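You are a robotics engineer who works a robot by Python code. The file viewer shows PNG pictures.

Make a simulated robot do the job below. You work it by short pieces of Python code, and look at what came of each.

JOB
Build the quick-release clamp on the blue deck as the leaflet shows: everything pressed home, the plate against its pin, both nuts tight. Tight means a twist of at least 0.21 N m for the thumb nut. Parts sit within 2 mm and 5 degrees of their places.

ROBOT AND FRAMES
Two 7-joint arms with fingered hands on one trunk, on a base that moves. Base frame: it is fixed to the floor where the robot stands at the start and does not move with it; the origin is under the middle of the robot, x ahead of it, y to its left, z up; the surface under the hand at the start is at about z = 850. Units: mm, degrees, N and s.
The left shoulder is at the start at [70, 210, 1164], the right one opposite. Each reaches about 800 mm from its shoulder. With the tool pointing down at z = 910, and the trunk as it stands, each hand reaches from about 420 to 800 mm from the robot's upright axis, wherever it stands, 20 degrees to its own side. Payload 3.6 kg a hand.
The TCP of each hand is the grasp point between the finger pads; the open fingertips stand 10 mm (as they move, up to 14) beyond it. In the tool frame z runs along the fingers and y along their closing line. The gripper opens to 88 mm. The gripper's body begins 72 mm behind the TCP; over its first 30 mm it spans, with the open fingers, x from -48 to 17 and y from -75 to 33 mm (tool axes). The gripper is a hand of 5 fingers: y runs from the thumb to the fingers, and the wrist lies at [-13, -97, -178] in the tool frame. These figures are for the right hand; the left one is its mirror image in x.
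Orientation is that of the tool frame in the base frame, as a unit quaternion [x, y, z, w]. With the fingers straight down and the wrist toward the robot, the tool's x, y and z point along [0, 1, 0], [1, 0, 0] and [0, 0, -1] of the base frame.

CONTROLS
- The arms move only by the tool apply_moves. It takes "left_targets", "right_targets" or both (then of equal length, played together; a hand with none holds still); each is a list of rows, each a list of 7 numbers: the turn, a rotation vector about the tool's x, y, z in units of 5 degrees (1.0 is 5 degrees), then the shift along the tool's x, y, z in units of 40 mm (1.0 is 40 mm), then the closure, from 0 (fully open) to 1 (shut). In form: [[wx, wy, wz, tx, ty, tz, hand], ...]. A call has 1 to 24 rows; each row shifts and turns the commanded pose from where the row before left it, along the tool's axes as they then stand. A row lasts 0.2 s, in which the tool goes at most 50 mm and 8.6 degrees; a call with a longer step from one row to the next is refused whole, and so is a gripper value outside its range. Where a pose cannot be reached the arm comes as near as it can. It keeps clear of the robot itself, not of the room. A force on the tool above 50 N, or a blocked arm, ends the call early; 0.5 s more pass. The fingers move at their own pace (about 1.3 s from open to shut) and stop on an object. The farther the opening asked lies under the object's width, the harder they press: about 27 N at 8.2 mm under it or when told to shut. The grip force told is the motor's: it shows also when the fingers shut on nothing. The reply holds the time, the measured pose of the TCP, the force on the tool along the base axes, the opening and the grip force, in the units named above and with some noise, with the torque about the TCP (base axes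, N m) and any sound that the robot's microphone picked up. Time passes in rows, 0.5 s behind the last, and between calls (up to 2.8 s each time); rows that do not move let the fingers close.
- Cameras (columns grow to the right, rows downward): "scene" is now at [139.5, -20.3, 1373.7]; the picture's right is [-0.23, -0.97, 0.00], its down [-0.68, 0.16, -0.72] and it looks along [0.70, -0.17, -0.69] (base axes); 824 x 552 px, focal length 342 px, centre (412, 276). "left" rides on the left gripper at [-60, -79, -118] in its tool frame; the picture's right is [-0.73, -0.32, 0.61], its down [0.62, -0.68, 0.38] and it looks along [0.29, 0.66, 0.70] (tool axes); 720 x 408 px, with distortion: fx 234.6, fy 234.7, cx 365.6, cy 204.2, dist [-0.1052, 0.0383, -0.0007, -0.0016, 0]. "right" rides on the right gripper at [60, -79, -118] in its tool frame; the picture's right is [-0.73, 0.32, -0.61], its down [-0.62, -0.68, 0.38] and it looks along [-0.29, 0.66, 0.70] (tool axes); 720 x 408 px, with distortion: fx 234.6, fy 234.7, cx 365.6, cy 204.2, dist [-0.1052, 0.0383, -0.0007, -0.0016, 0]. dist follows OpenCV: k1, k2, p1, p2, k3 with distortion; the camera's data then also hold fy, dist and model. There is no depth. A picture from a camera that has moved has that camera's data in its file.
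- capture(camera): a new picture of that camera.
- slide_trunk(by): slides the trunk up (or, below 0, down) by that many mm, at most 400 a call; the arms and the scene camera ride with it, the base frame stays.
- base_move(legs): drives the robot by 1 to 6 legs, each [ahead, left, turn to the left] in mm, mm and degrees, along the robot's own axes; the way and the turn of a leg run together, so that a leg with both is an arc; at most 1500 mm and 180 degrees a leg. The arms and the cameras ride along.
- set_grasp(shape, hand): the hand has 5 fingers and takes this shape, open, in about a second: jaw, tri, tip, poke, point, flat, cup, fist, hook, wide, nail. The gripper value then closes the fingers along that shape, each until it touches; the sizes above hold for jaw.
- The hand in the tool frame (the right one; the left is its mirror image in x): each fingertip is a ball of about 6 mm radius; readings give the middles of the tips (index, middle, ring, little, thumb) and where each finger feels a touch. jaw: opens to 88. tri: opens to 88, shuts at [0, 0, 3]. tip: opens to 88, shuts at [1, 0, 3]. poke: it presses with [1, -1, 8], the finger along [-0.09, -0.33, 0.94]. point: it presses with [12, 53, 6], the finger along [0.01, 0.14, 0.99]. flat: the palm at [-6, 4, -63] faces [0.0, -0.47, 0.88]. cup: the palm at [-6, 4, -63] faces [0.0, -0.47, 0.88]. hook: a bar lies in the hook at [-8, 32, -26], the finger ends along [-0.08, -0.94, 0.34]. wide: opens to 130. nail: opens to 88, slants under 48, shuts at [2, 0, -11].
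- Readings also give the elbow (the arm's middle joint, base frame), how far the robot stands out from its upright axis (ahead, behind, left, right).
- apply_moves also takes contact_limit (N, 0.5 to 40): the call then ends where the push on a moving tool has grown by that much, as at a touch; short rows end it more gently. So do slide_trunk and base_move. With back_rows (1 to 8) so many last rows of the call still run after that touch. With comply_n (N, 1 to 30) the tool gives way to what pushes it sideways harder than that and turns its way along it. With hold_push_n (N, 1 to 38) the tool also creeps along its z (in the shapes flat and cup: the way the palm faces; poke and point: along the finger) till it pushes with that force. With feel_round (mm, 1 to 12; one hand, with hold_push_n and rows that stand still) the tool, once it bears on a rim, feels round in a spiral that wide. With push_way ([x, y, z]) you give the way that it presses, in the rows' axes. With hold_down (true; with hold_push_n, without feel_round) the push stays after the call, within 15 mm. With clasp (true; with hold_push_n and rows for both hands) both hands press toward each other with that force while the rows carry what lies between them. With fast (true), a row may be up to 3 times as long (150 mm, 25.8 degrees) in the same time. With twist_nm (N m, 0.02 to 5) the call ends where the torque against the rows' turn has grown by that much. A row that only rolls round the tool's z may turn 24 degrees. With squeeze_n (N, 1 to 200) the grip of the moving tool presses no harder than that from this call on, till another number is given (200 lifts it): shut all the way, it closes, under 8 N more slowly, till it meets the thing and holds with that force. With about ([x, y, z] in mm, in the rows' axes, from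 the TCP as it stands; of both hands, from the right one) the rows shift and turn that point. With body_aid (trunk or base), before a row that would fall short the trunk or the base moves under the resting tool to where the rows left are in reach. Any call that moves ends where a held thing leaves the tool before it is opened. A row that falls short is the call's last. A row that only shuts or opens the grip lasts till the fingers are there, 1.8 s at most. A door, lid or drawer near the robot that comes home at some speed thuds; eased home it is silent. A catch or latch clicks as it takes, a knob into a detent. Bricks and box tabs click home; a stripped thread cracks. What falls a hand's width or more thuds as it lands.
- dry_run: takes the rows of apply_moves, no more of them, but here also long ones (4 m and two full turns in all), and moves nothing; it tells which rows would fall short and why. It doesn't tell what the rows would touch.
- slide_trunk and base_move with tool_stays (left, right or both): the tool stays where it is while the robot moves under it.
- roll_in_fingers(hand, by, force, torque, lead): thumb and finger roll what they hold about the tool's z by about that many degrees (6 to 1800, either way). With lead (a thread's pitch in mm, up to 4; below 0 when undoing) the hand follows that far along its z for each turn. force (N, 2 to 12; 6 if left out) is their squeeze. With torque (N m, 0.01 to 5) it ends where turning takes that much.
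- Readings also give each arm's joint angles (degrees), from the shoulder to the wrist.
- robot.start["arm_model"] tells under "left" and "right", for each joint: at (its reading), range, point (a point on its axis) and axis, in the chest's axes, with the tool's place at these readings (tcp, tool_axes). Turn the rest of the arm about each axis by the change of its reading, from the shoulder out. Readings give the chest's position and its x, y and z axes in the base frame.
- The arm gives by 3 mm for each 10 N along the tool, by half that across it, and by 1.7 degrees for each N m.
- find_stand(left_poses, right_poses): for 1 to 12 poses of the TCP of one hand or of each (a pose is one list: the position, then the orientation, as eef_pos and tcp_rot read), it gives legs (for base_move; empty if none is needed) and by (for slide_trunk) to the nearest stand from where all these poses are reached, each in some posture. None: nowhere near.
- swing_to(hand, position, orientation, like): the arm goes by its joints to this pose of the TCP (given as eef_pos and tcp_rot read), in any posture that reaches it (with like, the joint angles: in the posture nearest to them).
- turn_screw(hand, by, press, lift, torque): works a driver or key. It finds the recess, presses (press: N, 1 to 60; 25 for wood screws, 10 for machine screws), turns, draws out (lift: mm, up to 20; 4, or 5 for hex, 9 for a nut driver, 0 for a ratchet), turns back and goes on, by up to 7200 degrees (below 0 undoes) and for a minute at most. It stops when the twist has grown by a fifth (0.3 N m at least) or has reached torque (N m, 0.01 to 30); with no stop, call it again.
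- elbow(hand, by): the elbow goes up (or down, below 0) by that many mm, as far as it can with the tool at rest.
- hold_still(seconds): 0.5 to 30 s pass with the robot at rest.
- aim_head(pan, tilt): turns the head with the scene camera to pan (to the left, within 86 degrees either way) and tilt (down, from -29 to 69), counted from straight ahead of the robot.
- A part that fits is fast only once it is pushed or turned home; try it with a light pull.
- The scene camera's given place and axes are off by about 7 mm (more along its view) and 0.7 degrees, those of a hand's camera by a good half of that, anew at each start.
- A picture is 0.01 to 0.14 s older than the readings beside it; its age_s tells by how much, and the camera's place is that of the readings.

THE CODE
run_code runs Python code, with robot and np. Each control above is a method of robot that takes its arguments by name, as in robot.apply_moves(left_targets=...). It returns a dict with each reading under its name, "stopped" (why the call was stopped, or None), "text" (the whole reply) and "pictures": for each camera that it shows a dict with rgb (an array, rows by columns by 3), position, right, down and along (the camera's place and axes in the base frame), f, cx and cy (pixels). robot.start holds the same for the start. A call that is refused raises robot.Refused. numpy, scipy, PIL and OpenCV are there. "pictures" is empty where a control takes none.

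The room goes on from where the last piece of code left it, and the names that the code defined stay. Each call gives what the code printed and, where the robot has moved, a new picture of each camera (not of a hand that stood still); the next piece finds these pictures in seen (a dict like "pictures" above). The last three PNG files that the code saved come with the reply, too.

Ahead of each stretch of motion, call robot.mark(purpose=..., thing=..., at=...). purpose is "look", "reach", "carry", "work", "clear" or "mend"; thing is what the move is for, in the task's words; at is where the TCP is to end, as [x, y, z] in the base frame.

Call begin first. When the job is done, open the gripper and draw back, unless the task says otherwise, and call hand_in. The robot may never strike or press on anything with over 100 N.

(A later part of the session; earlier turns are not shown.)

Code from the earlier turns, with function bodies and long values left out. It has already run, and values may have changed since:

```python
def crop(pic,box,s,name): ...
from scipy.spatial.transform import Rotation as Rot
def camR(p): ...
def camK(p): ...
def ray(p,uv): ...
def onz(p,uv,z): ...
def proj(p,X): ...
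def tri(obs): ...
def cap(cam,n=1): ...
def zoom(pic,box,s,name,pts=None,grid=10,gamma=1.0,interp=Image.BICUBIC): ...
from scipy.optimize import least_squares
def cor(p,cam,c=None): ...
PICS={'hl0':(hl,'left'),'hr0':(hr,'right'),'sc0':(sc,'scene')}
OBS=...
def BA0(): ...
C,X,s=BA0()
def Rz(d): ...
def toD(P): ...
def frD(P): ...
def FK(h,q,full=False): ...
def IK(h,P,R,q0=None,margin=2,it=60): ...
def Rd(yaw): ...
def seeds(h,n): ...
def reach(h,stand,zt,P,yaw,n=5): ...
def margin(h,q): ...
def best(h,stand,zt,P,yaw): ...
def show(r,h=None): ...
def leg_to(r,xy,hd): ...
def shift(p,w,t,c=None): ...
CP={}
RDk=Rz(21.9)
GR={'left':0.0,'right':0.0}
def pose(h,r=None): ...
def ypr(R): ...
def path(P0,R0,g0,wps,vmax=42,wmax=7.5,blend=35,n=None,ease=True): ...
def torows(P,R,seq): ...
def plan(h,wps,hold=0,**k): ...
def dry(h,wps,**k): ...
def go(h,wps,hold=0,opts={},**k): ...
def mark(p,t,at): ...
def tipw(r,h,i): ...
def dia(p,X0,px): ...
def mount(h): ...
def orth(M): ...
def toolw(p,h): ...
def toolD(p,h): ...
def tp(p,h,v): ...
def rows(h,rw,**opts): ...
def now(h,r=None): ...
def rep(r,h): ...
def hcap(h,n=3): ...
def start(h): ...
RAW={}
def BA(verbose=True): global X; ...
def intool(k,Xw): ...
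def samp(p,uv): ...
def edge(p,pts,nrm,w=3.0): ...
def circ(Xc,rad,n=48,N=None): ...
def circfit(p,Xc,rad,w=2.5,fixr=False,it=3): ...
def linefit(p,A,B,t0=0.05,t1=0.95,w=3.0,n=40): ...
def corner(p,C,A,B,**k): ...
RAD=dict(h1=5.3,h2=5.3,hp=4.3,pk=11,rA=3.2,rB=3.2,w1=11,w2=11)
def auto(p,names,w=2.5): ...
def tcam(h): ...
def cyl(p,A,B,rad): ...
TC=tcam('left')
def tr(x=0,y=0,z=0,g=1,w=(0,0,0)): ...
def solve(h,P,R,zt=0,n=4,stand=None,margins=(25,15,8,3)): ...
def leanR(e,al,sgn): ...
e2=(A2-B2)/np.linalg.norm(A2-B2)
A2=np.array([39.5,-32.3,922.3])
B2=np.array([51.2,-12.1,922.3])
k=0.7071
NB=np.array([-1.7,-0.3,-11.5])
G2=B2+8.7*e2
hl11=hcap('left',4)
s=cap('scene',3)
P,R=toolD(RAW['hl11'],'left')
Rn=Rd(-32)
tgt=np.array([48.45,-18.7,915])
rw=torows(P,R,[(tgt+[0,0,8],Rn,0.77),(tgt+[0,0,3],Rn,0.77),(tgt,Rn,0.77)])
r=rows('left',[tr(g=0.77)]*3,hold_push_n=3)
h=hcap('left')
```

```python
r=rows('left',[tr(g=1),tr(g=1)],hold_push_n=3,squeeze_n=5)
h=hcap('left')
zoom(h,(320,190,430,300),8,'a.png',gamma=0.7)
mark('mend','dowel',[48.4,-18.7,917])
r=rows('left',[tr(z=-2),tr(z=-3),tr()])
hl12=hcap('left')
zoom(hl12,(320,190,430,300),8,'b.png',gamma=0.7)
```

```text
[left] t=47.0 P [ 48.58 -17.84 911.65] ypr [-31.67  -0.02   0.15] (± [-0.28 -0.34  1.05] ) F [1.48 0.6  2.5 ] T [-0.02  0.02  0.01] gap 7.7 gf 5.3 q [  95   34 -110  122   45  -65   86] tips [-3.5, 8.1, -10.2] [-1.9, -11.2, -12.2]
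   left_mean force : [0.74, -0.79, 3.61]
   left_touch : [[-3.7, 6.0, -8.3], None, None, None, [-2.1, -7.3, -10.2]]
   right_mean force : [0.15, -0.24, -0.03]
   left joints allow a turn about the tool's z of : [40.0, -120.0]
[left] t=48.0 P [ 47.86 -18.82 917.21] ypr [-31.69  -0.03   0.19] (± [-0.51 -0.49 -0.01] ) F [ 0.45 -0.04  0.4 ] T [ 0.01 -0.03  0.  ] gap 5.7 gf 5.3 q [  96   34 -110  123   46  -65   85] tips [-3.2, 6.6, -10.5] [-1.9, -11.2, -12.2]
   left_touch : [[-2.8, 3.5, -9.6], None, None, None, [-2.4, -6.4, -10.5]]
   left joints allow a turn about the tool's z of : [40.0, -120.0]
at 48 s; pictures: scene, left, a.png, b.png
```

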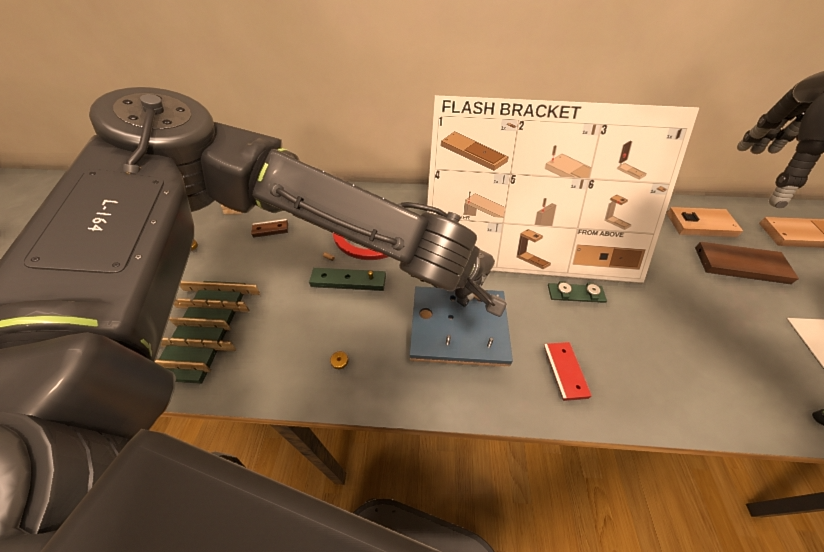

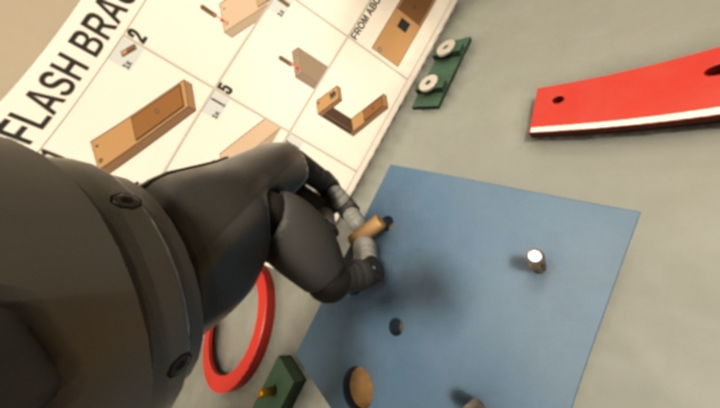

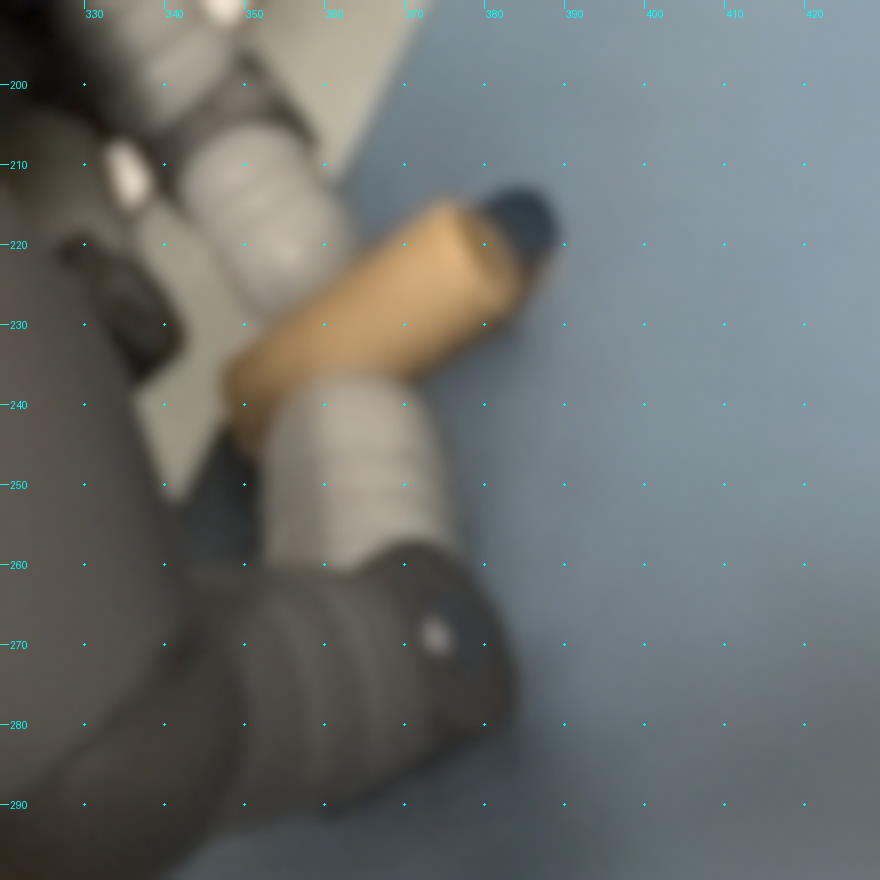

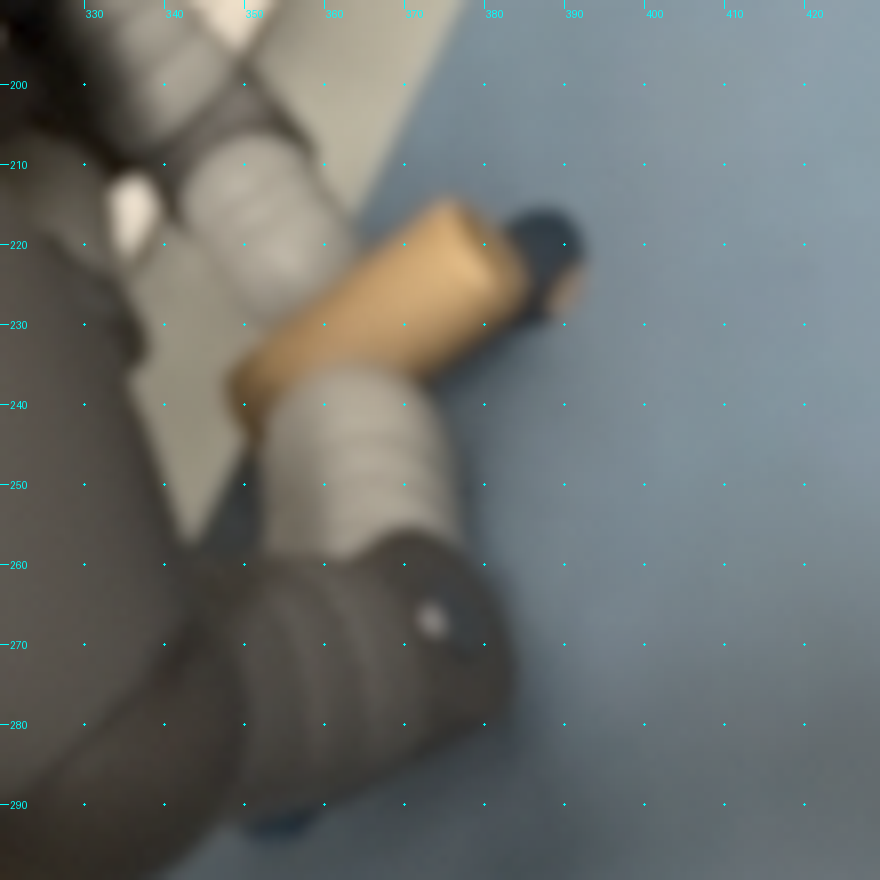

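```python
def fitaxis(uvE,uvF,mid,L=23.5):
    def f(x):
        d=Rot.from_euler('zy',x[:2],degrees=True).apply([-1,0,0]); m=np.array(mid)+[0,x[3],x[4]]; E=m+x[2]*d; F=E-L*d
        return np.r_[(proj(TC,[E,F])-[uvE,uvF]).ravel()/0.5,x[1]/2,x[3]/.4,x[4]/.4]
    x=least_squares(f,[0,0,15.,0,0]).x; d=Rot.from_euler('zy',x[:2],degrees=True).apply([-1,0,0]); E=np.array(mid)+[0,x[3],x[4]]+x[2]*d
    print(x,f(x)); return E,d
E,d=fitaxis((380.8,220.2),(352.6,240.2),[-2.6,-1.5,-10.05]); print(E,d)
zoom(hl12,(335,200,400,260),12,'a.png',gamma=0.7,pts=cyl(TC,E,E-23.5*d,4.8))
ZD=917.3; ZT=850.3
def sdbox(P,lo,hi):
    q=np.maximum(np.array(lo)-P,P-np.array(hi)); return np.linalg.norm(np.maximum(q,0),axis=1)+np.minimum(q.max(1),0)
def sdcyl(P,c,r_,z0,z1):
    q=np.c_[np.linalg.norm(P[:,:2]-c,axis=1)-r_,np.maximum(z0-P[:,2],P[:,2]-z1)]; return np.linalg.norm(np.maximum(q,0),axis=1)+np.minimum(q.max(1),0)
def sdleaf(P):
    u=np.array([173,0,254.]);u/=np.linalg.norm(u); n=np.array([u[2],0,-u[0]]); Q=np.c_[(P-[157,0,850])@u,P[:,1],(P-[157,0,850])@n]
    return sdbox(Q,[0,-358,0],[315,66,150])
ENV={'table':lambda P:sdbox(P,[-142,-1100,820],[445,1100,ZT]),'deck':lambda P:sdbox(P,[-65,-74,897],[60,73.5,ZD]),
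's1':lambda P:sdcyl(P,[-42.6,18.4],3,ZD,938),'s2':lambda P:sdcyl(P,[-42.3,-41.6],3,ZD,938),'rack':lambda P:sdbox(P,[94,134,850],[131,275,864]),
'pin':lambda P:sdcyl(P,[111.7,159.7],4,860,881),'nut1':lambda P:sdcyl(P,[-53.6,186],15,850,865),'leaf':sdleaf,'ring':lambda P:sdcyl(P,[255,180],88,850,864),
'slats':lambda P:sdbox(P,[-95,370,850],[85,520,885]),'wall':lambda P:440-P[:,0],'red':lambda P:sdbox(P,[-91,-200,850],[5,-143,862]),'wash':lambda P:sdbox(P,[93,-272,850],[135,-176,867]),
'leaf2':lambda P:sdbox(P,[-105,-1050,850],[150,-577,1110]),'bowl':lambda P:sdcyl(P,[0,640],105,850,960)}
BODY=[(-2,-38,-40,12),(-5,-25,-70,18),(-8,35,-68,11),(-63.3,-86.6,-126,19),(-35,-80,-135,12),(13,-97,-178,48),(11,-64,-134,42),(0,-55,-90,20),(28,-55,-90,20),(0,13,-85,20),(28,13,-85,20),(14,-20,-85,30)]
CURL=[(9,20,-19,9),(23,20,-20,9),(36,18,-28,8),(9,0,-28,7),(23,-2,-30,7),(33,-2,-38,7),(37,28,-60,11)]
HM={'nail':BODY+CURL+[(-2,-11,-12,6.5),(-1,-28,-15,9),(-3,7,-10,5.5),(-3,22,-17,8),(-5,42,-30,9)],
'tip':BODY+CURL+[(0,-11,2,7),(0,-22,-12,9),(0,10,3,6),(0,18,-10,8),(-3,32,-28,9)]}
def clear(h,seq,shape,skip=()):
    M=np.array(HM[shape],float)
    if h=='right': M[:,0]*=-1
    out={}
    for i,(P,R,g) in enumerate(seq):
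        W=P+M[:,:3]@R.T
        for n,f in ENV.items():
            if n in skip: continue
            dd=f(W)-M[:,3]; j=dd.argmin()
            if dd[j]<out.get(n,(25,))[0]: out[n]=(round(float(dd[j]),1),i,tuple(int(v) for v in M[j,:3]))
    print('clearance',out)
def align(a,b):
    a=a/np.linalg.norm(a); b=b/np.linalg.norm(b); v=np.cross(a,b); return Rot.from_rotvec(v/np.linalg.norm(v)*np.arctan2(np.linalg.norm(v),a@b)).as_matrix()
def standR(az,th,d):
    f=np.array([np.cos(np.radians(az)),np.sin(np.radians(az)),0]); R=leanR(f,th,1); return R@align(np.array(d,float),np.array([-1.,0,0]))
SP=np.array([31,42,ZD])
for az in (-45,-55,-65):
    R=standR(az,83,d); Pt=SP+[0,0,0.6]-R@E; print(az,Pt,R@d,solve('left',Pt,R)); clear('left',[(Pt,R,1)],'nail')
```

```text
[ 5.23 -1.55 16.09  0.06  0.02] [ 0.55 -0.16 -0.58  0.25 -0.78  0.15  0.05]
[-18.61  -2.91 -10.46] [-1.   -0.09 -0.03]
-45 [ 38.79  32.53 935.62] [-0.09  0.09 -0.99] (15, array([  87.66,   60.6 , -132.  ,  120.4 , -114.05,  -34.84,   95.07]), np.float64(347.83345417906656))
clearance {'table': (7.7, 0, (-63, -86, -126)), 'deck': (7.2, 0, (-1, -28, -15)), 's1': (18.8, 0, (-5, 42, -30)), 'nut1': (23.5, 0, (-63, -86, -126))}
-55 [ 37.03  31.32 935.62] [-0.07  0.1  -0.99] (25, array([ 12.46,  53.17, -34.94, 113.99, -41.51,  37.73,   8.34]), np.float64(374.4350682695264))
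clearance {'table': (7.7, 0, (-63, -86, -126)), 'deck': (7.2, 0, (-1, -28, -15)), 's1': (18.8, 0, (-5, 42, -30))}
-65 [ 35.08  30.44 935.62] [-0.05  0.11 -0.99] (25, array([ 23.57,  54.66, -44.76, 106.99, -33.14,  48.42,   2.75]), np.float64(402.54552657042916))
clearance {'table': (7.7, 0, (-63, -86, -126)), 'deck': (7.2, 0, (-2, -38, -40)), 's1': (22.1, 0, (-5, 42, -30)), 'rack': (25.0, 0, (-63, -86, -126))}
at 48 s; pictures: a.png
```

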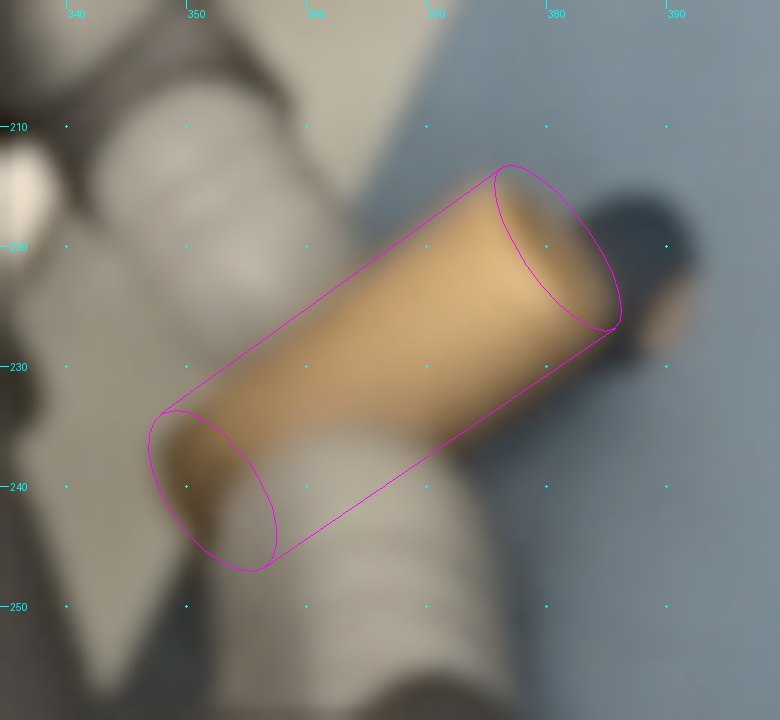

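```python
E=np.array([-18.2,-2.9,-10.4])
P0_,R0_=now('left')
def swingseq(az,th,lift=16,mids=None,P0=None,R0=None,SP=SP,end=7):
    P0=P0_ if P0 is None else P0; R0=R0_ if R0 is None else R0
    R1=standR(az,th,d); pin=np.array([-2.6,-1.5,-10.])
    G0=P0+R0@pin; G1=SP+[0,0,end]-R1@(E-pin)
    wps=[(G0+[0,0,lift],None,1)] if lift else []
    if mids: wps+=[((G0+G1)/2+[0,0,16],mids,1)]
    wps+=[(G1,R1,1)]
    s=path(G0,R0,1,wps,vmax=16,wmax=7.6,blend=10)
    return [(G-R@pin,R,g) for G,R,g in s]
for az in (-45,-55,-65):
    seq=swingseq(az,81); print(az,len(seq)); clear('left',seq,'nail')
    dd=robot.dry_run(left_targets=torows(P0_,R0_,seq)); print(dd['text'])
```

```text
-45 18
clearance {'deck': (8.8, 11, (-1, -28, -15)), 's1': (16.8, 15, (-8, 35, -68)), 'nut1': (14.3, 15, (-63, -86, -126)), 'table': (17.9, 17, (-63, -86, -126))}
every row is in reach
left fingertips at the last pose, as now bent (base frame): [[863.0, 85.0, 940.0], [859.0, 122.0, 954.0], [861.0, 127.0, 968.0], [860.0, 131.0, 979.0], [879.0, 94.0, 940.0]]
-55 19
clearance {'deck': (7.8, 11, (-1, -28, -15)), 's1': (19.5, 18, (-5, 42, -30)), 'nut1': (20.4, 15, (-63, -86, -126)), 'table': (17.9, 18, (-63, -86, -126))}
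every row is in reach
left fingertips at the last pose, as now bent (base frame): [[862.0, 87.0, 940.0], [865.0, 124.0, 954.0], [867.0, 129.0, 969.0], [867.0, 132.0, 979.0], [879.0, 93.0, 940.0]]
-65 20
clearance {'deck': (6.8, 11, (-1, -28, -15)), 'nut1': (24.6, 14, (-63, -86, -126)), 'table': (17.9, 19, (-63, -86, -126)), 's1': (21.5, 18, (-5, 42, -30))}
every row is in reach
left fingertips at the last pose, as now bent (base frame): [[862.0, 88.0, 940.0], [871.0, 124.0, 954.0], [874.0, 128.0, 968.0], [874.0, 132.0, 979.0], [879.0, 91.0, 940.0]]
at 48 s; pictures: scene
```

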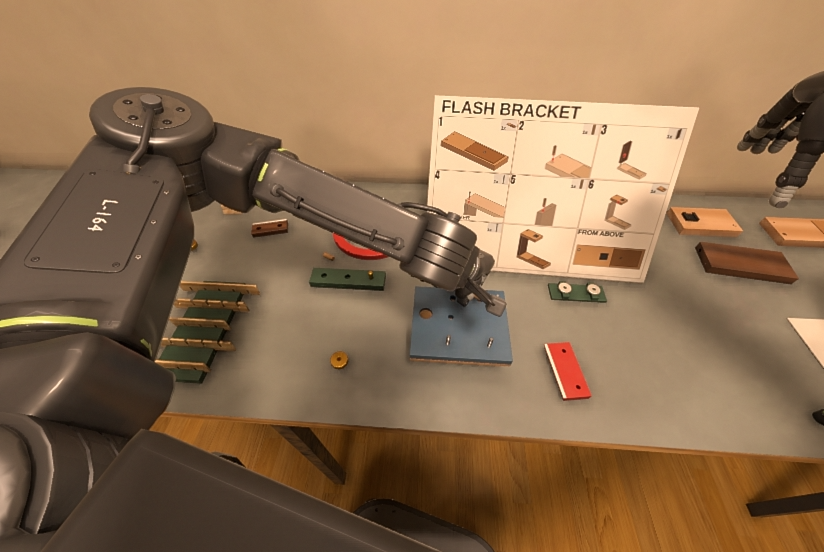

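```python
seq=swingseq(-55,81,lift=20,end=8); seq+=[seq[-1]]; clear('left',seq,'nail')
mark('mend','dowel',seq[-1][0])
r=rows('left',torows(P0_,R0_,seq)); print(seq[-1][0],ypr(seq[-1][1]),toD(r['left_elbow']))
hl13=hcap('left',4); s12=cap('scene',4)
zoom(hl13,(320,185,430,275),9,'a.png',gamma=0.7,pts=cyl(TC,E,E-22.5*d,4.8))
zoom(s12,(380,265,470,335),12,'b.png',gamma=0.7)
```

```text
clearance {'deck': (9.9, 12, (-1, -28, -15)), 's1': (19.7, 20, (-5, 42, -30)), 'nut1': (21.5, 15, (-63, -86, -126)), 'table': (18.9, 19, (-63, -86, -126))}
[left] t=53.3 P [ 38.35  30.63 941.1 ] ypr [-144.33   -5.12   82.19] (± [-0.89 -0.14  0.  ] ) F [-0.61  0.18  0.1 ] T [ 0.02  0.03 -0.04] gap 5.3 gf 4.4 q [  90   61 -130  116 -138  -35  121] tips [-1.8, 5.7, -11.2] [-1.9, -11.2, -12.2]
   left_touch : [[-2.8, 2.0, -10.1], None, None, None, [-2.3, -6.9, -10.1]]
   left joints allow a turn about the tool's z of : [110.0, -230.0]
[ 37.29  30.9  942.18] [-144.25   -5.18   82.51] [ -66.58  448.02 1151.  ]
at 53 s; pictures: scene, left, a.png, b.png
```

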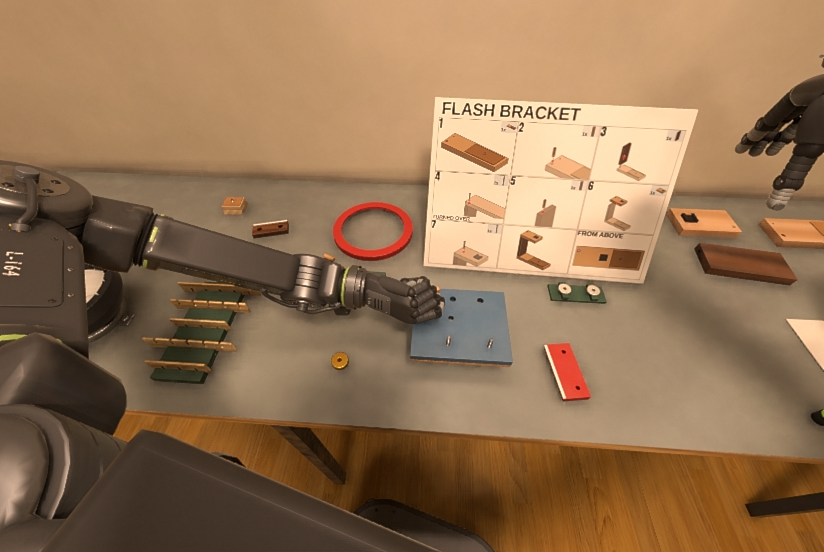

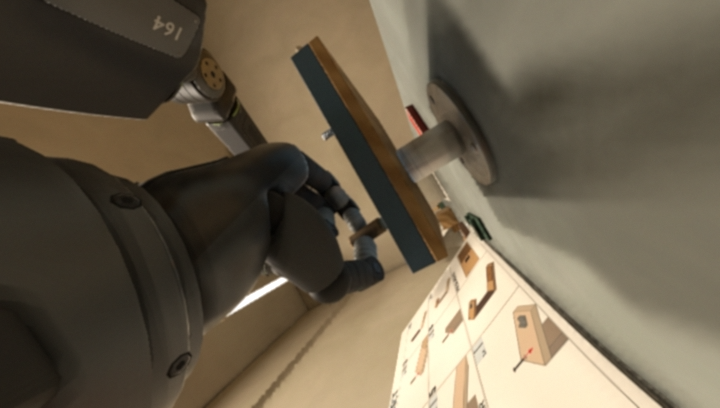

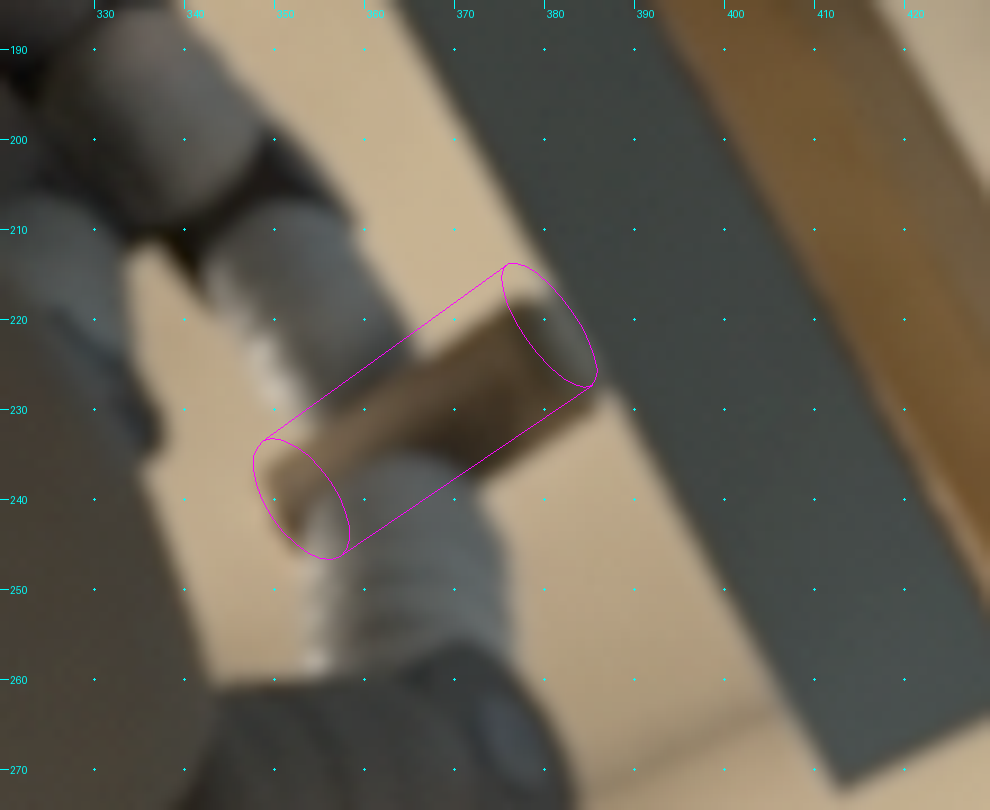

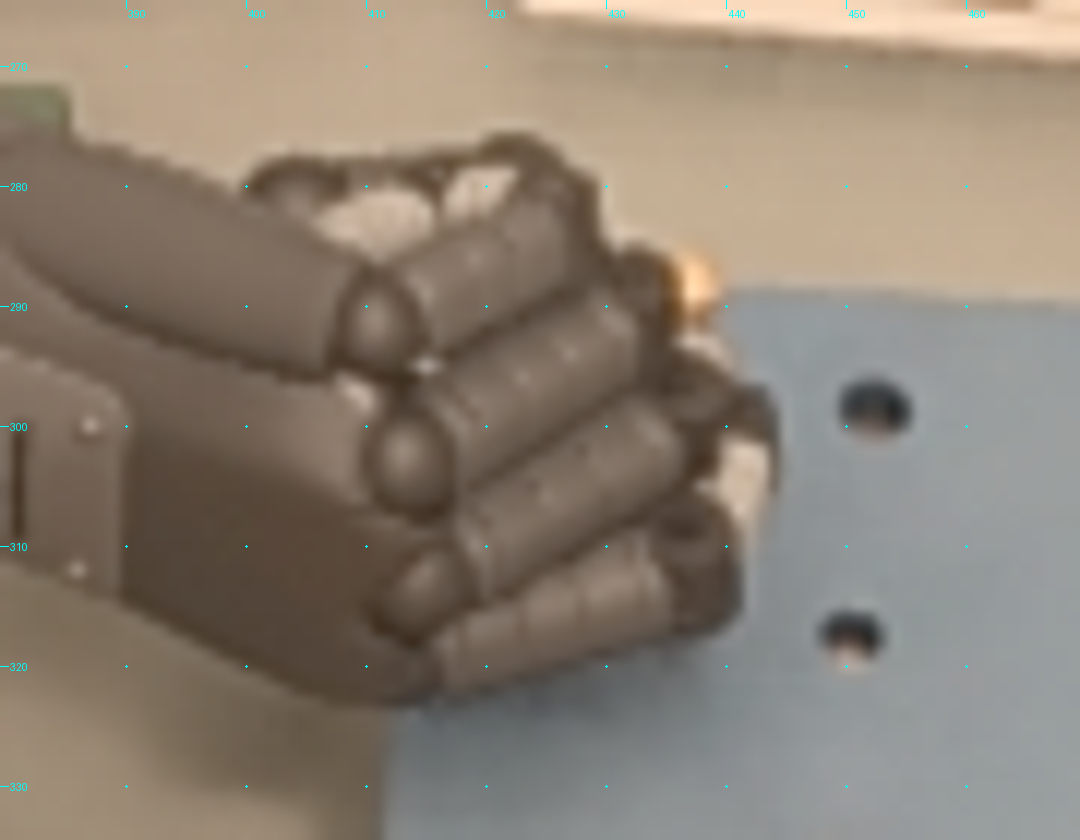

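```python
def wmove(h,dps,gs=None,**opts):
    P,R=now(h); seq=[(P+np.array(dp,float),R,GR[h] if gs is None else gs[i]) for i,dp in enumerate(dps)]
    return rows(h,torows(P,R,seq),**opts)
P,R=now('left'); mark('mend','dowel',P+[0,0,-7])
r=wmove('left',[[0,0,-z] for z in (2.5,4.2,5.2,6,6.7,7.4,8.0)],contact_limit=1.5)
s=cap('scene',3); zoom(s,(410,270,460,320),12,'a.png',gamma=0.7)
h=hcap('left'); zoom(h,(330,195,420,275),9,'b.png',gamma=0.7)
```

```text
[left] t=55.0 P [ 37.34  30.9  934.04] ypr [-144.29   -5.12   82.3 ] (± [ 0.08 -0.31  0.96] ) F [-0.59 -0.13 -0.1 ] T [-0.01  0.01 -0.01] gap 4.1 gf 4.9 q [  88   60 -129  115 -138  -36  120] tips [-3.7, 6.9, -11.3] [-2.5, -9.8, -11.0]
   left_touch : [[-2.8, 2.4, -10.7], None, None, None, [-2.2, -6.0, -9.7]]
   left joints allow a turn about the tool's z of : [110.0, -240.0]
at 55 s; pictures: scene, left, a.png, b.png
```

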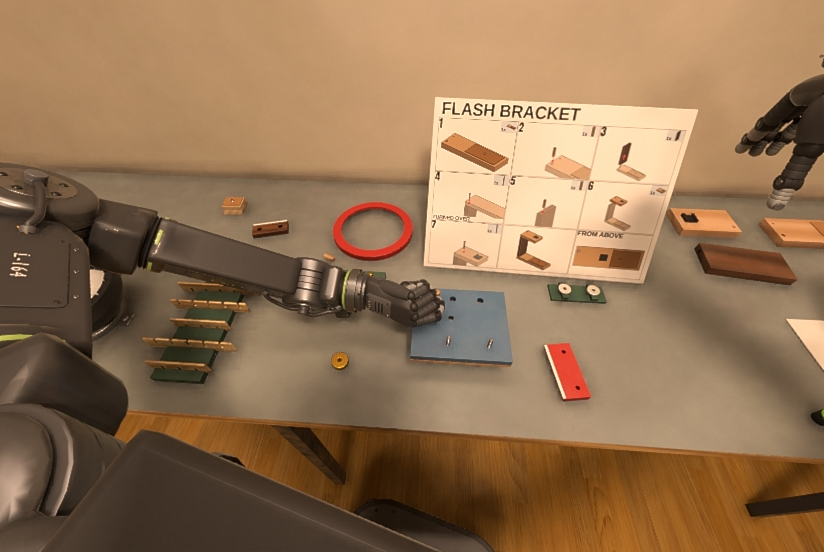

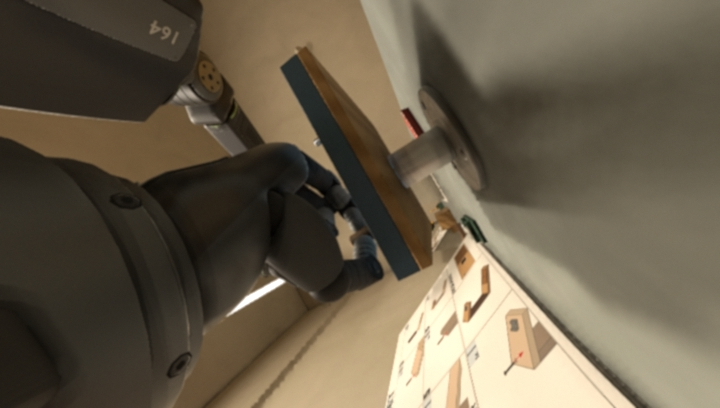

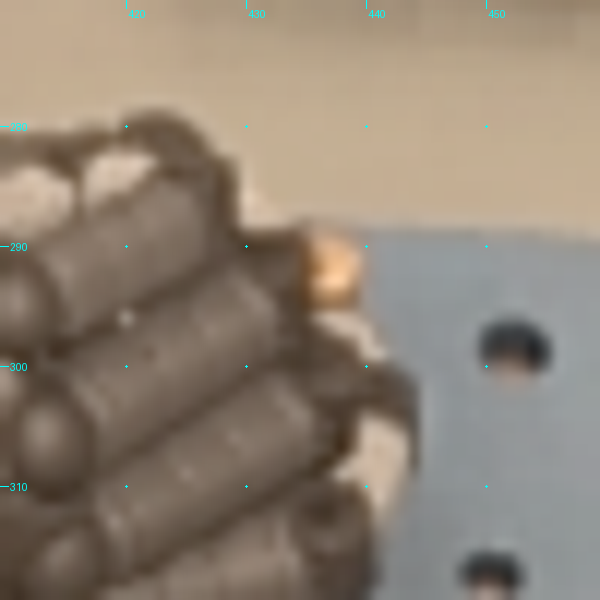

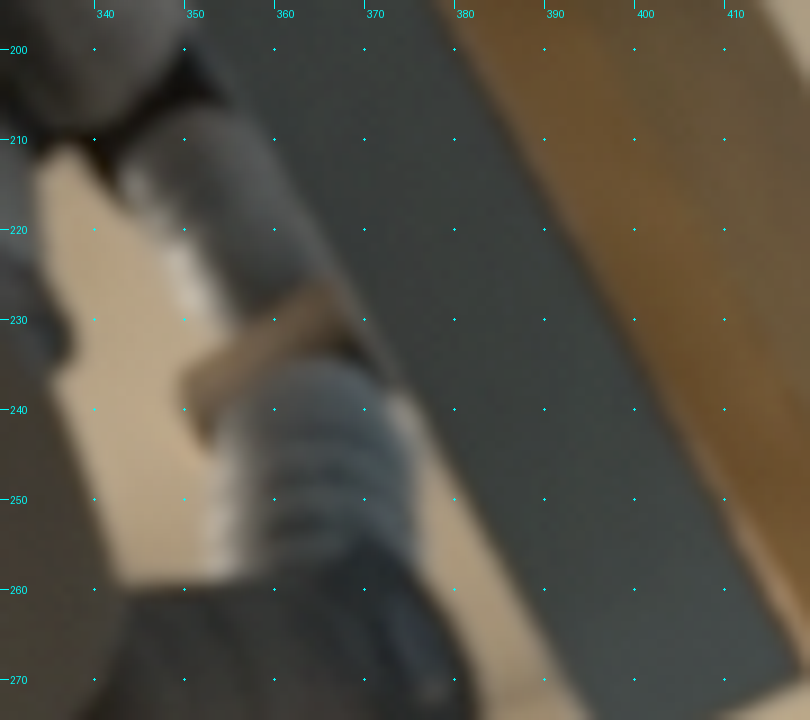

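```python
r=rows('left',[tr(g=0.85),tr(g=0.74)])
s=cap('scene',3); zoom(s,(410,270,460,320),12,'a.png',gamma=0.7)
h=hcap('left'); zoom(h,(330,195,420,275),9,'b.png',gamma=0.7)
```

```text
[left] t=56.8 P [ 37.45  30.88 933.91] ypr [-144.28   -5.02   82.25] (± [ 0.1  -0.35  0.99] ) F [-0.67  0.59 -0.1 ] T [0.02 0.01 0.01] gap 23.0 gf 0.1 q [  88   60 -129  115 -138  -36  120] tips [-2.2, 17.1, -10.4] [-1.1, -18.1, -11.1]
   left_mean force : [0.01, -0.06, 0.17]
   right_mean force : [0.02, 0.05, -0.02]
   left joints allow a turn about the tool's z of : [110.0, -240.0]
at 57 s; pictures: scene, left, a.png, b.png
```

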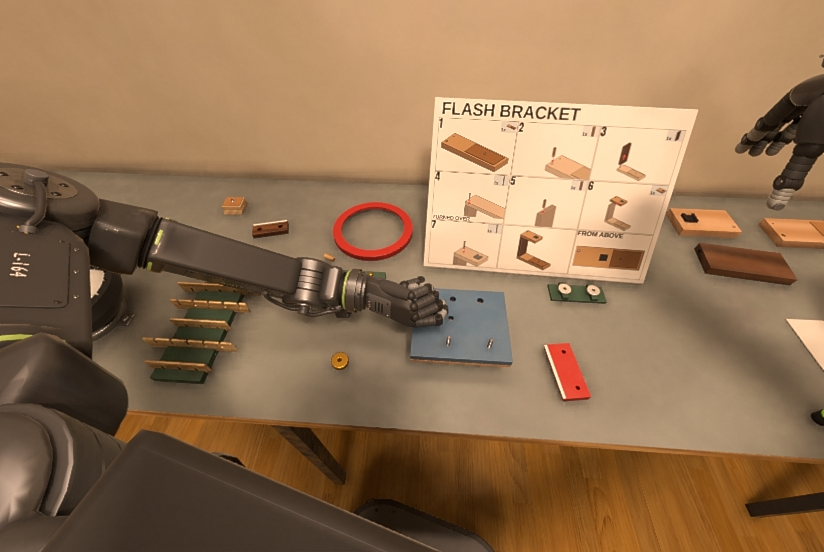

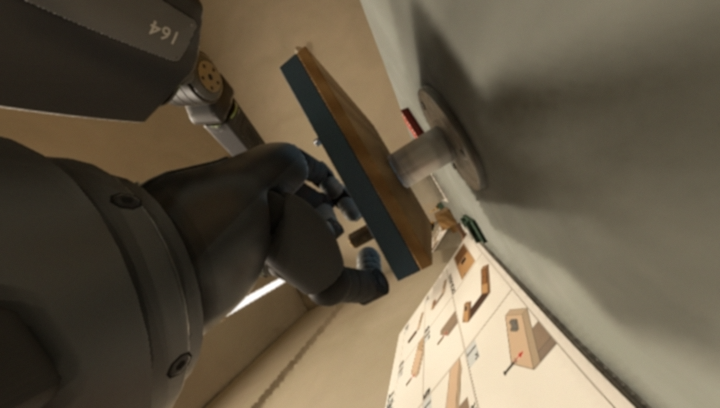

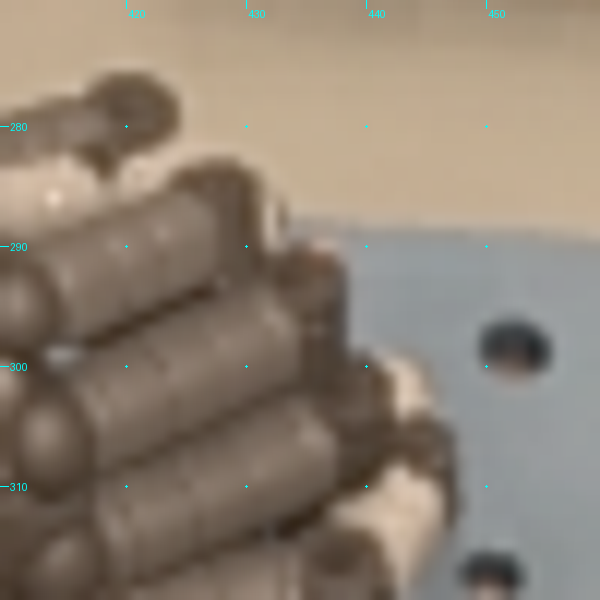

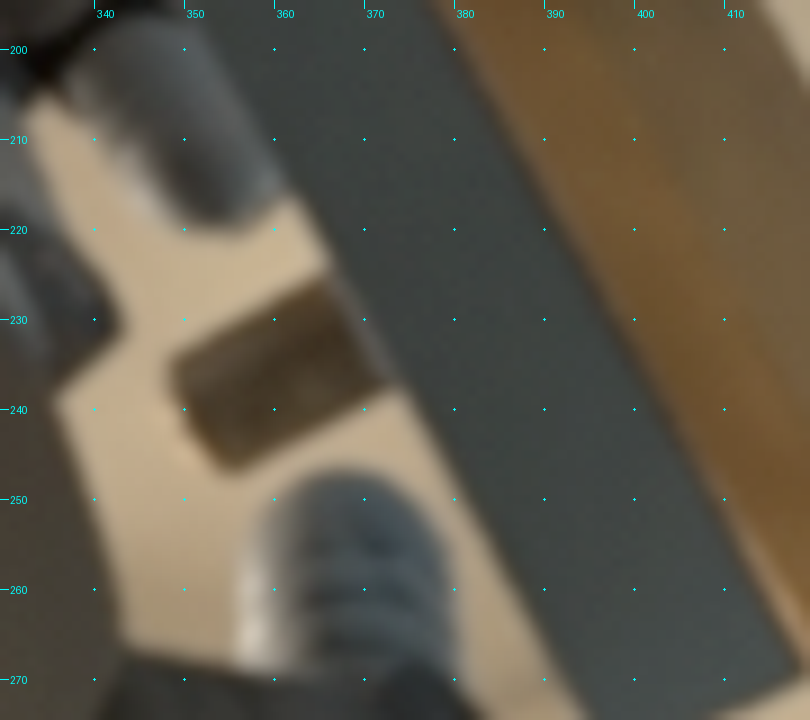

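```python
P,R=now('left'); Rt=Rd(-40); tgt=np.array([31,42,962])
mark('mend','dowel',tgt)
seq=[(P+[0,0,6],R,0.72),(P+[0,0,17],R,0.66)]+path(P+[0,0,17],R,0.66,[(P+[0,0,33],Rot.from_matrix(R).as_matrix(),0.55),(tgt+[0,0,6],Rt,0.1),(tgt,Rt,0)],vmax=20,wmax=8,blend=10)
print(len(seq)); clear('left',seq,'nail')
r=rows('left',torows(P,R,seq))
r=rep(robot.set_grasp(shape='tri',hand='left'),'left'); GR['left']=0; print(r['left_fingertips'])
hl14=hcap('left',4); s13=cap('scene',4)
zoom(hl14,(300,160,460,340),6,'a.png',gamma=0.7)
zoom(s13,(400,255,480,335),11,'b.png',gamma=0.7)
```

```text
20
clearance {'table': (17.5, 0, (-63, -86, -126)), 'deck': (12.2, 0, (-1, -28, -15)), 's1': (19.4, 0, (-5, 42, -30))}
[left] t=61.4 P [ 30.91  42.28 961.8 ] ypr [-39.8   -0.06  -0.2 ] (± [-0.  -0.3  0.3] ) F [-0.28 -0.11 -1.3 ] T [ 0.01 -0.01 -0.02] gap 83.0 gf 0.1 q [ 112   47 -120  134   54  -54   75] tips [0.0, 49.1, 2.4] [0.3, -49.9, 1.2]
   left joints allow a turn about the tool's z of : [30.0, -140.0]
[left] t=62.3 P [ 30.88  42.36 962.37] ypr [-39.91  -0.11  -0.2 ] (± [-0.15  0.3   0.53] ) F [-0.74  0.78 -0.7 ] T [0.   0.   0.01] gap 79.6 gf 0.0 q [ 112   47 -120  134   54  -54   75] tips [-6.6, 50.2, 2.4] [0.3, -49.9, 1.2]
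[[-6.6, 50.2, 2.4], [7.6, 44.6, 4.1], [20.9, -4.8, -47.0], [30.9, -7.4, -51.7], [0.3, -49.9, 1.2]]
at 68 s; pictures: scene, left, a.png, b.png
```

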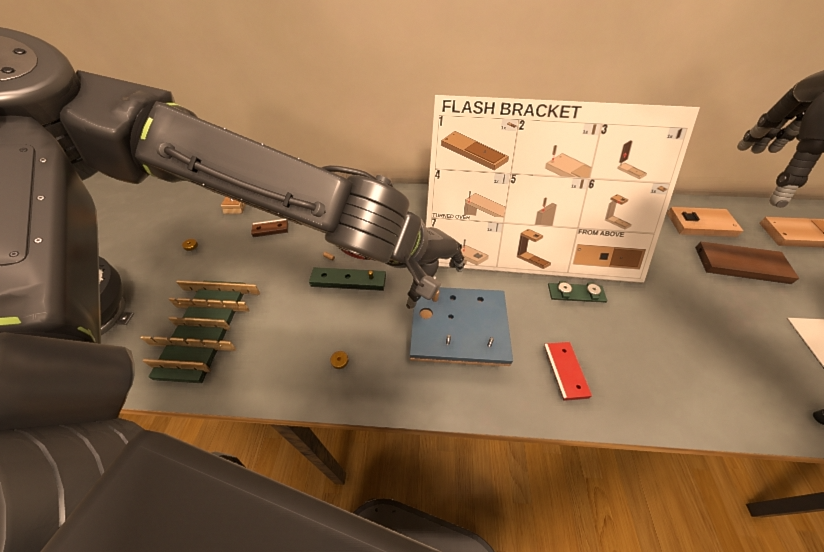

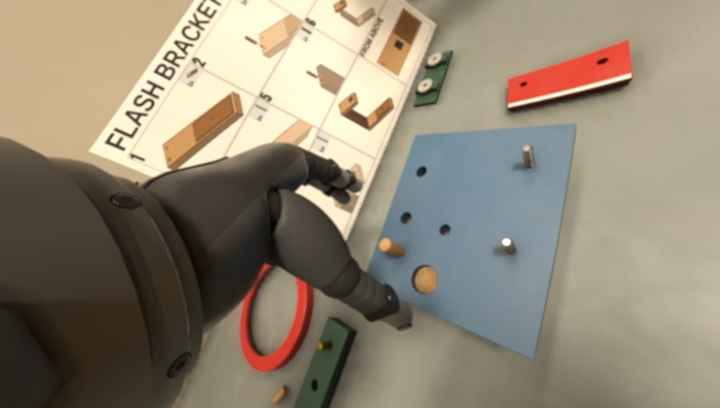

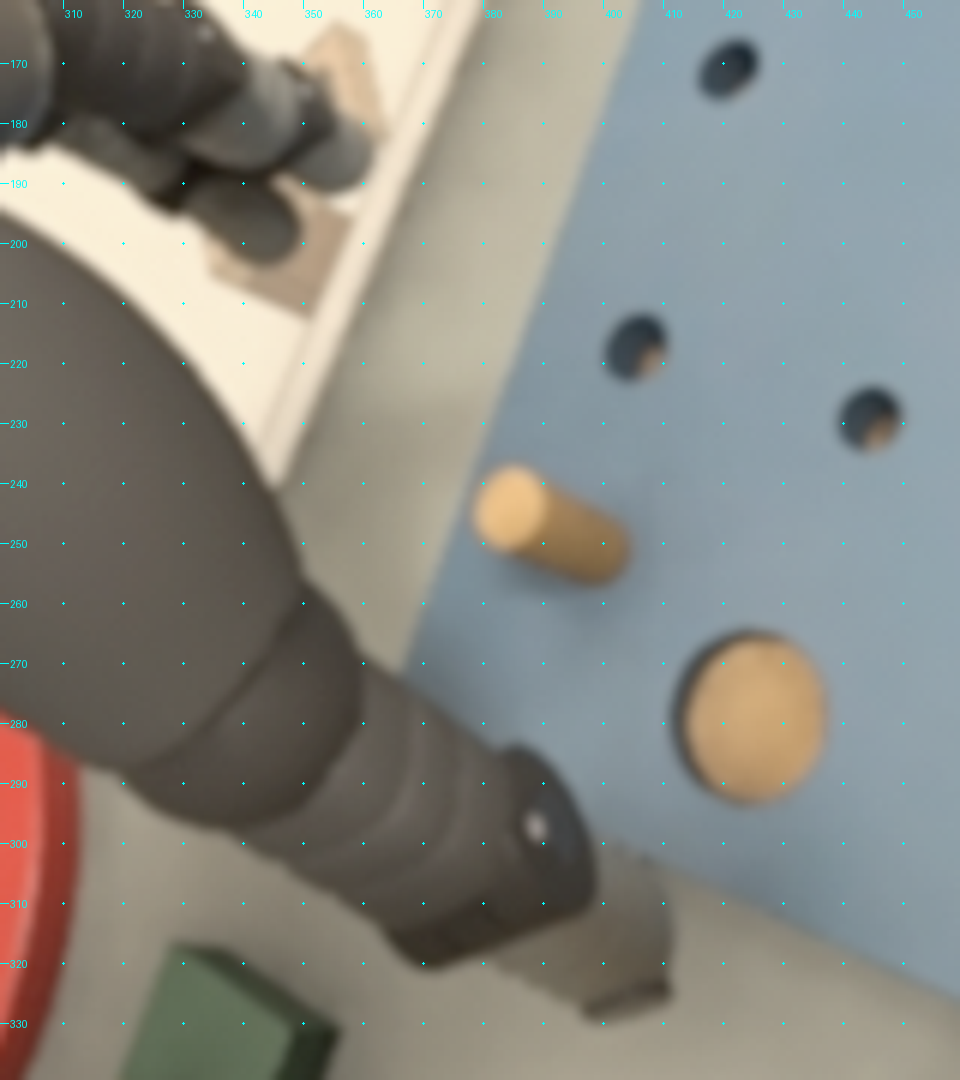

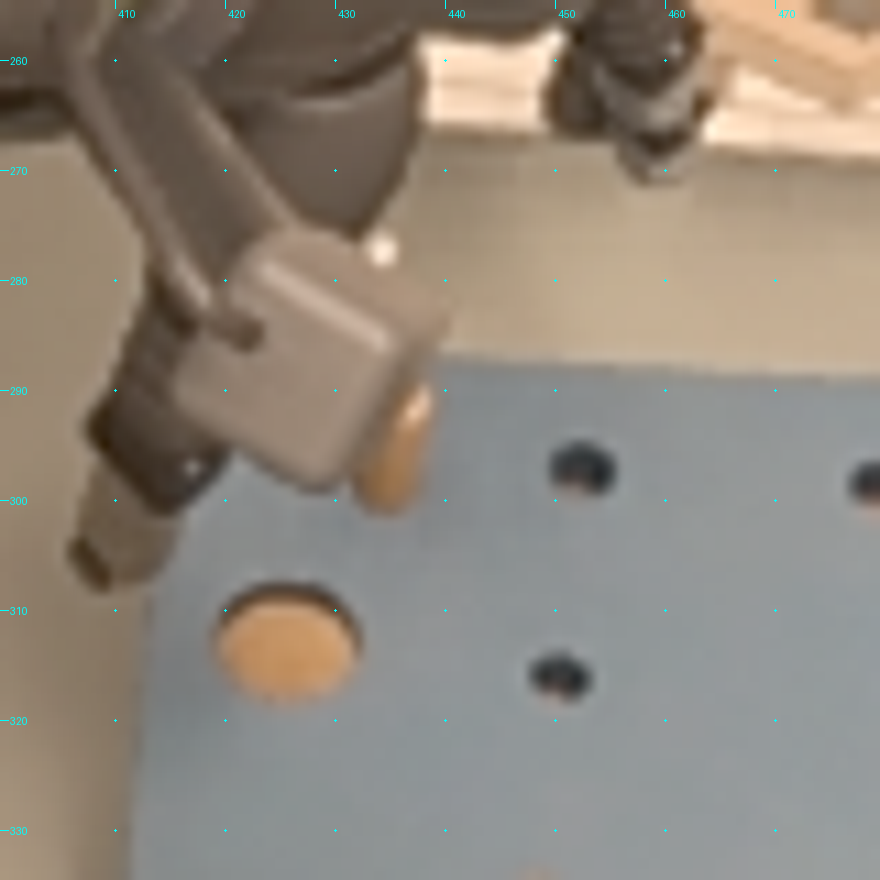

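```python
def circfit2(p,Xc,rad,w=2.5):
    """hole rim fit that ignores the side where the hole's floor shows: first edge met from outside"""
    Xc=np.array(Xc,float)
    for k in range(3):
        pts=proj(p,circ(Xc,rad)); c=proj(p,Xc)[0]; nrm=pts-c; nrm/=np.linalg.norm(nrm,axis=1)[:,None]
        s=np.arange(w+1,-w-1,-0.1); v=samp(p,pts[:,None]+s[None,:,None]*nrm[:,None])
        ch=v[...,2]+0.3*v[...,1]-0.6*v[...,0]; out=ch[:,:5].mean(1); inn=ch.min(1); half=(out+inn)/2
        i=(ch<half[:,None]).argmax(1); se=s[i]+0.05; wt=np.clip((out-inn)/np.percentile(out-inn,60),0,1)
        def f(x): return (((proj(p,circ(Xc+[x[0],x[1],0],rad+x[2]))-pts)*nrm).sum(1)-se)*wt
        so=least_squares(f,[0,0,0.],loss='cauchy',f_scale=0.25); Xc=Xc+[so.x[0],so.x[1],0]; rad+=so.x[2]; w=2.0
    return proj(p,Xc)[0],Xc,rad,np.median(np.abs(so.fun))
RAD.update(pk=10.5,h1=5.1,h2=5.1,hp=4.2)
def auto(p,names,w=2.5,quiet=True):
    o={}; H,W=p['rgb'].shape[:2]
    for n in names:
        pr=proj(p,X[n])[0]
        if not(8<pr[0]<W-8 and 8<pr[1]<H-8): continue
        try:
            if n in RAD:
                uv,Xc,rad,e=(circfit2 if n in('h1','h2','hp','pk') else circfit)(p,X[n],RAD[n],w)
                if e>0.3 or abs(rad-RAD[n])>0.2*RAD[n]: print('skip',n,e,rad); continue
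                if not quiet: print(n,uv-pr,'r %.2f e %.2f'%(rad,e))
            else:
                A,B={'BR':('BL','FR'),'FR':('BR','FL'),'FL':('FR','BL'),'BL':('FL','BR')}[n]
                uv=corner(p,X[n],X[A],X[B],w=w)
                if not quiet: print(n,uv-pr)
            o[n]=tuple(uv)
        except Exception as ex: print('fail',n)
    return o
def loc(p,h,names,w=4,extra={},quiet=True):
    """refine the picture's pose on known marks; returns corrected picture, tool pose in deck axes"""
    q=cor(p,h); raw=p
    for it in range(2):
        o={**auto(q,names,w if it==0 else 2.5,quiet or it==0),**extra}; A=np.array([X[n] for n in o]); U=np.array(list(o.values()))
        def f(x): return np.r_[((proj(cor(shift(p,x[:3],x[3:]),h),A)-U)/0.35).ravel(),x/[.08,.08,.08,.8,.8,.8]]
        so=least_squares(f,np.zeros(6),loss='soft_l1'); raw=shift(p,so.x[:3],so.x[3:]); q=cor(raw,h)
    print('loc',list(o),'shift',RDk@so.x[3:],'res %.2f'%(0.35*np.sqrt(np.mean(so.fun[:-6]**2))))
    q['obs']=o
    return (q,)+(toolD(raw,h) if h!='scene' else (None,None))
q,P,R=loc(hl14,'left',['h1','h2','hp','pk','rA','rB','w1','w2','BR','FR','FL'],quiet=False)
PICS['hl14']=(hl14,'left'); OBS['hl14']=dict(q['obs'])
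def standing(q,uvT,uvB,z0):
    B=onz(q,uvB,z0)
    so=least_squares(lambda x:(proj(q,[[x[0],x[1],z0+x[2]],[x[0],x[1],z0+0.5]])-[uvT,uvB]).ravel(),[B[0],B[1],22.])
    print(so.fun); return toD([so.x[0],so.x[1],z0]),so.x[2]
print(standing(q,(384.6,244.2),(398.8,250.6),ZD))
for L in (22,23,24): print(L,toD(onz(q,(384.6,244.2),ZD+L)))
D2=toD(onz(q,(384.6,244.2),ZD+23))
zoom(hl14,(365,228,415,268),16,'a.png',gamma=0.8,pts=cyl(q,frD(D2),frD(D2-[0,0,22.3]),4.9))
q2,_,_=loc(s13,'scene',['h1','h2','hp','pk','rA','rB','w1','w2','BR'],w=2)
zoom(s13,(420,280,455,310),20,'b.png',gamma=0.8,pts=cyl(q2,frD(D2),frD(D2-[0,0,22.3]),4.9))
print(P)
```

```text
h1 [ 0.13 -0.12] r 4.95 e 0.05
h2 [-0.07 -0.13] r 4.82 e 0.06
hp [0.07 0.06] r 4.02 e 0.05
pk [-0.59  0.24] r 10.13 e 0.05
rA [-0.25  0.07] r 2.76 e 0.09
rB [-0.14 -0.04] r 3.03 e 0.09
w1 [-0.27  0.26] r 11.64 e 0.20
w2 [0.04 0.43] r 11.40 e 0.26
BR [ 0.09 -0.09]
FR [ 1.95 -0.17]
FL [ 0.03 -0.11]
loc ['h1', 'h2', 'hp', 'pk', 'rA', 'rB', 'w1', 'w2', 'BR', 'FR', 'FL'] shift [ 0.06 -0.22  0.02] res 0.46
[ 0.09 -0.18 -0.1   0.2 ]
(array([ 34.12,  39.24, 917.3 ]), np.float64(21.18065408678543))
22 [ 33.53  39.45 939.3 ]
23 [ 32.78  39.54 940.3 ]
24 [ 32.03  39.62 941.3 ]
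loc ['h1', 'h2', 'hp', 'pk', 'rA', 'rB', 'w1', 'w2', 'BR'] shift [ 0.03 -0.03 -0.08] res 0.08
[ 30.94  41.72 962.41]
at 68 s; pictures: a.png, b.png
```

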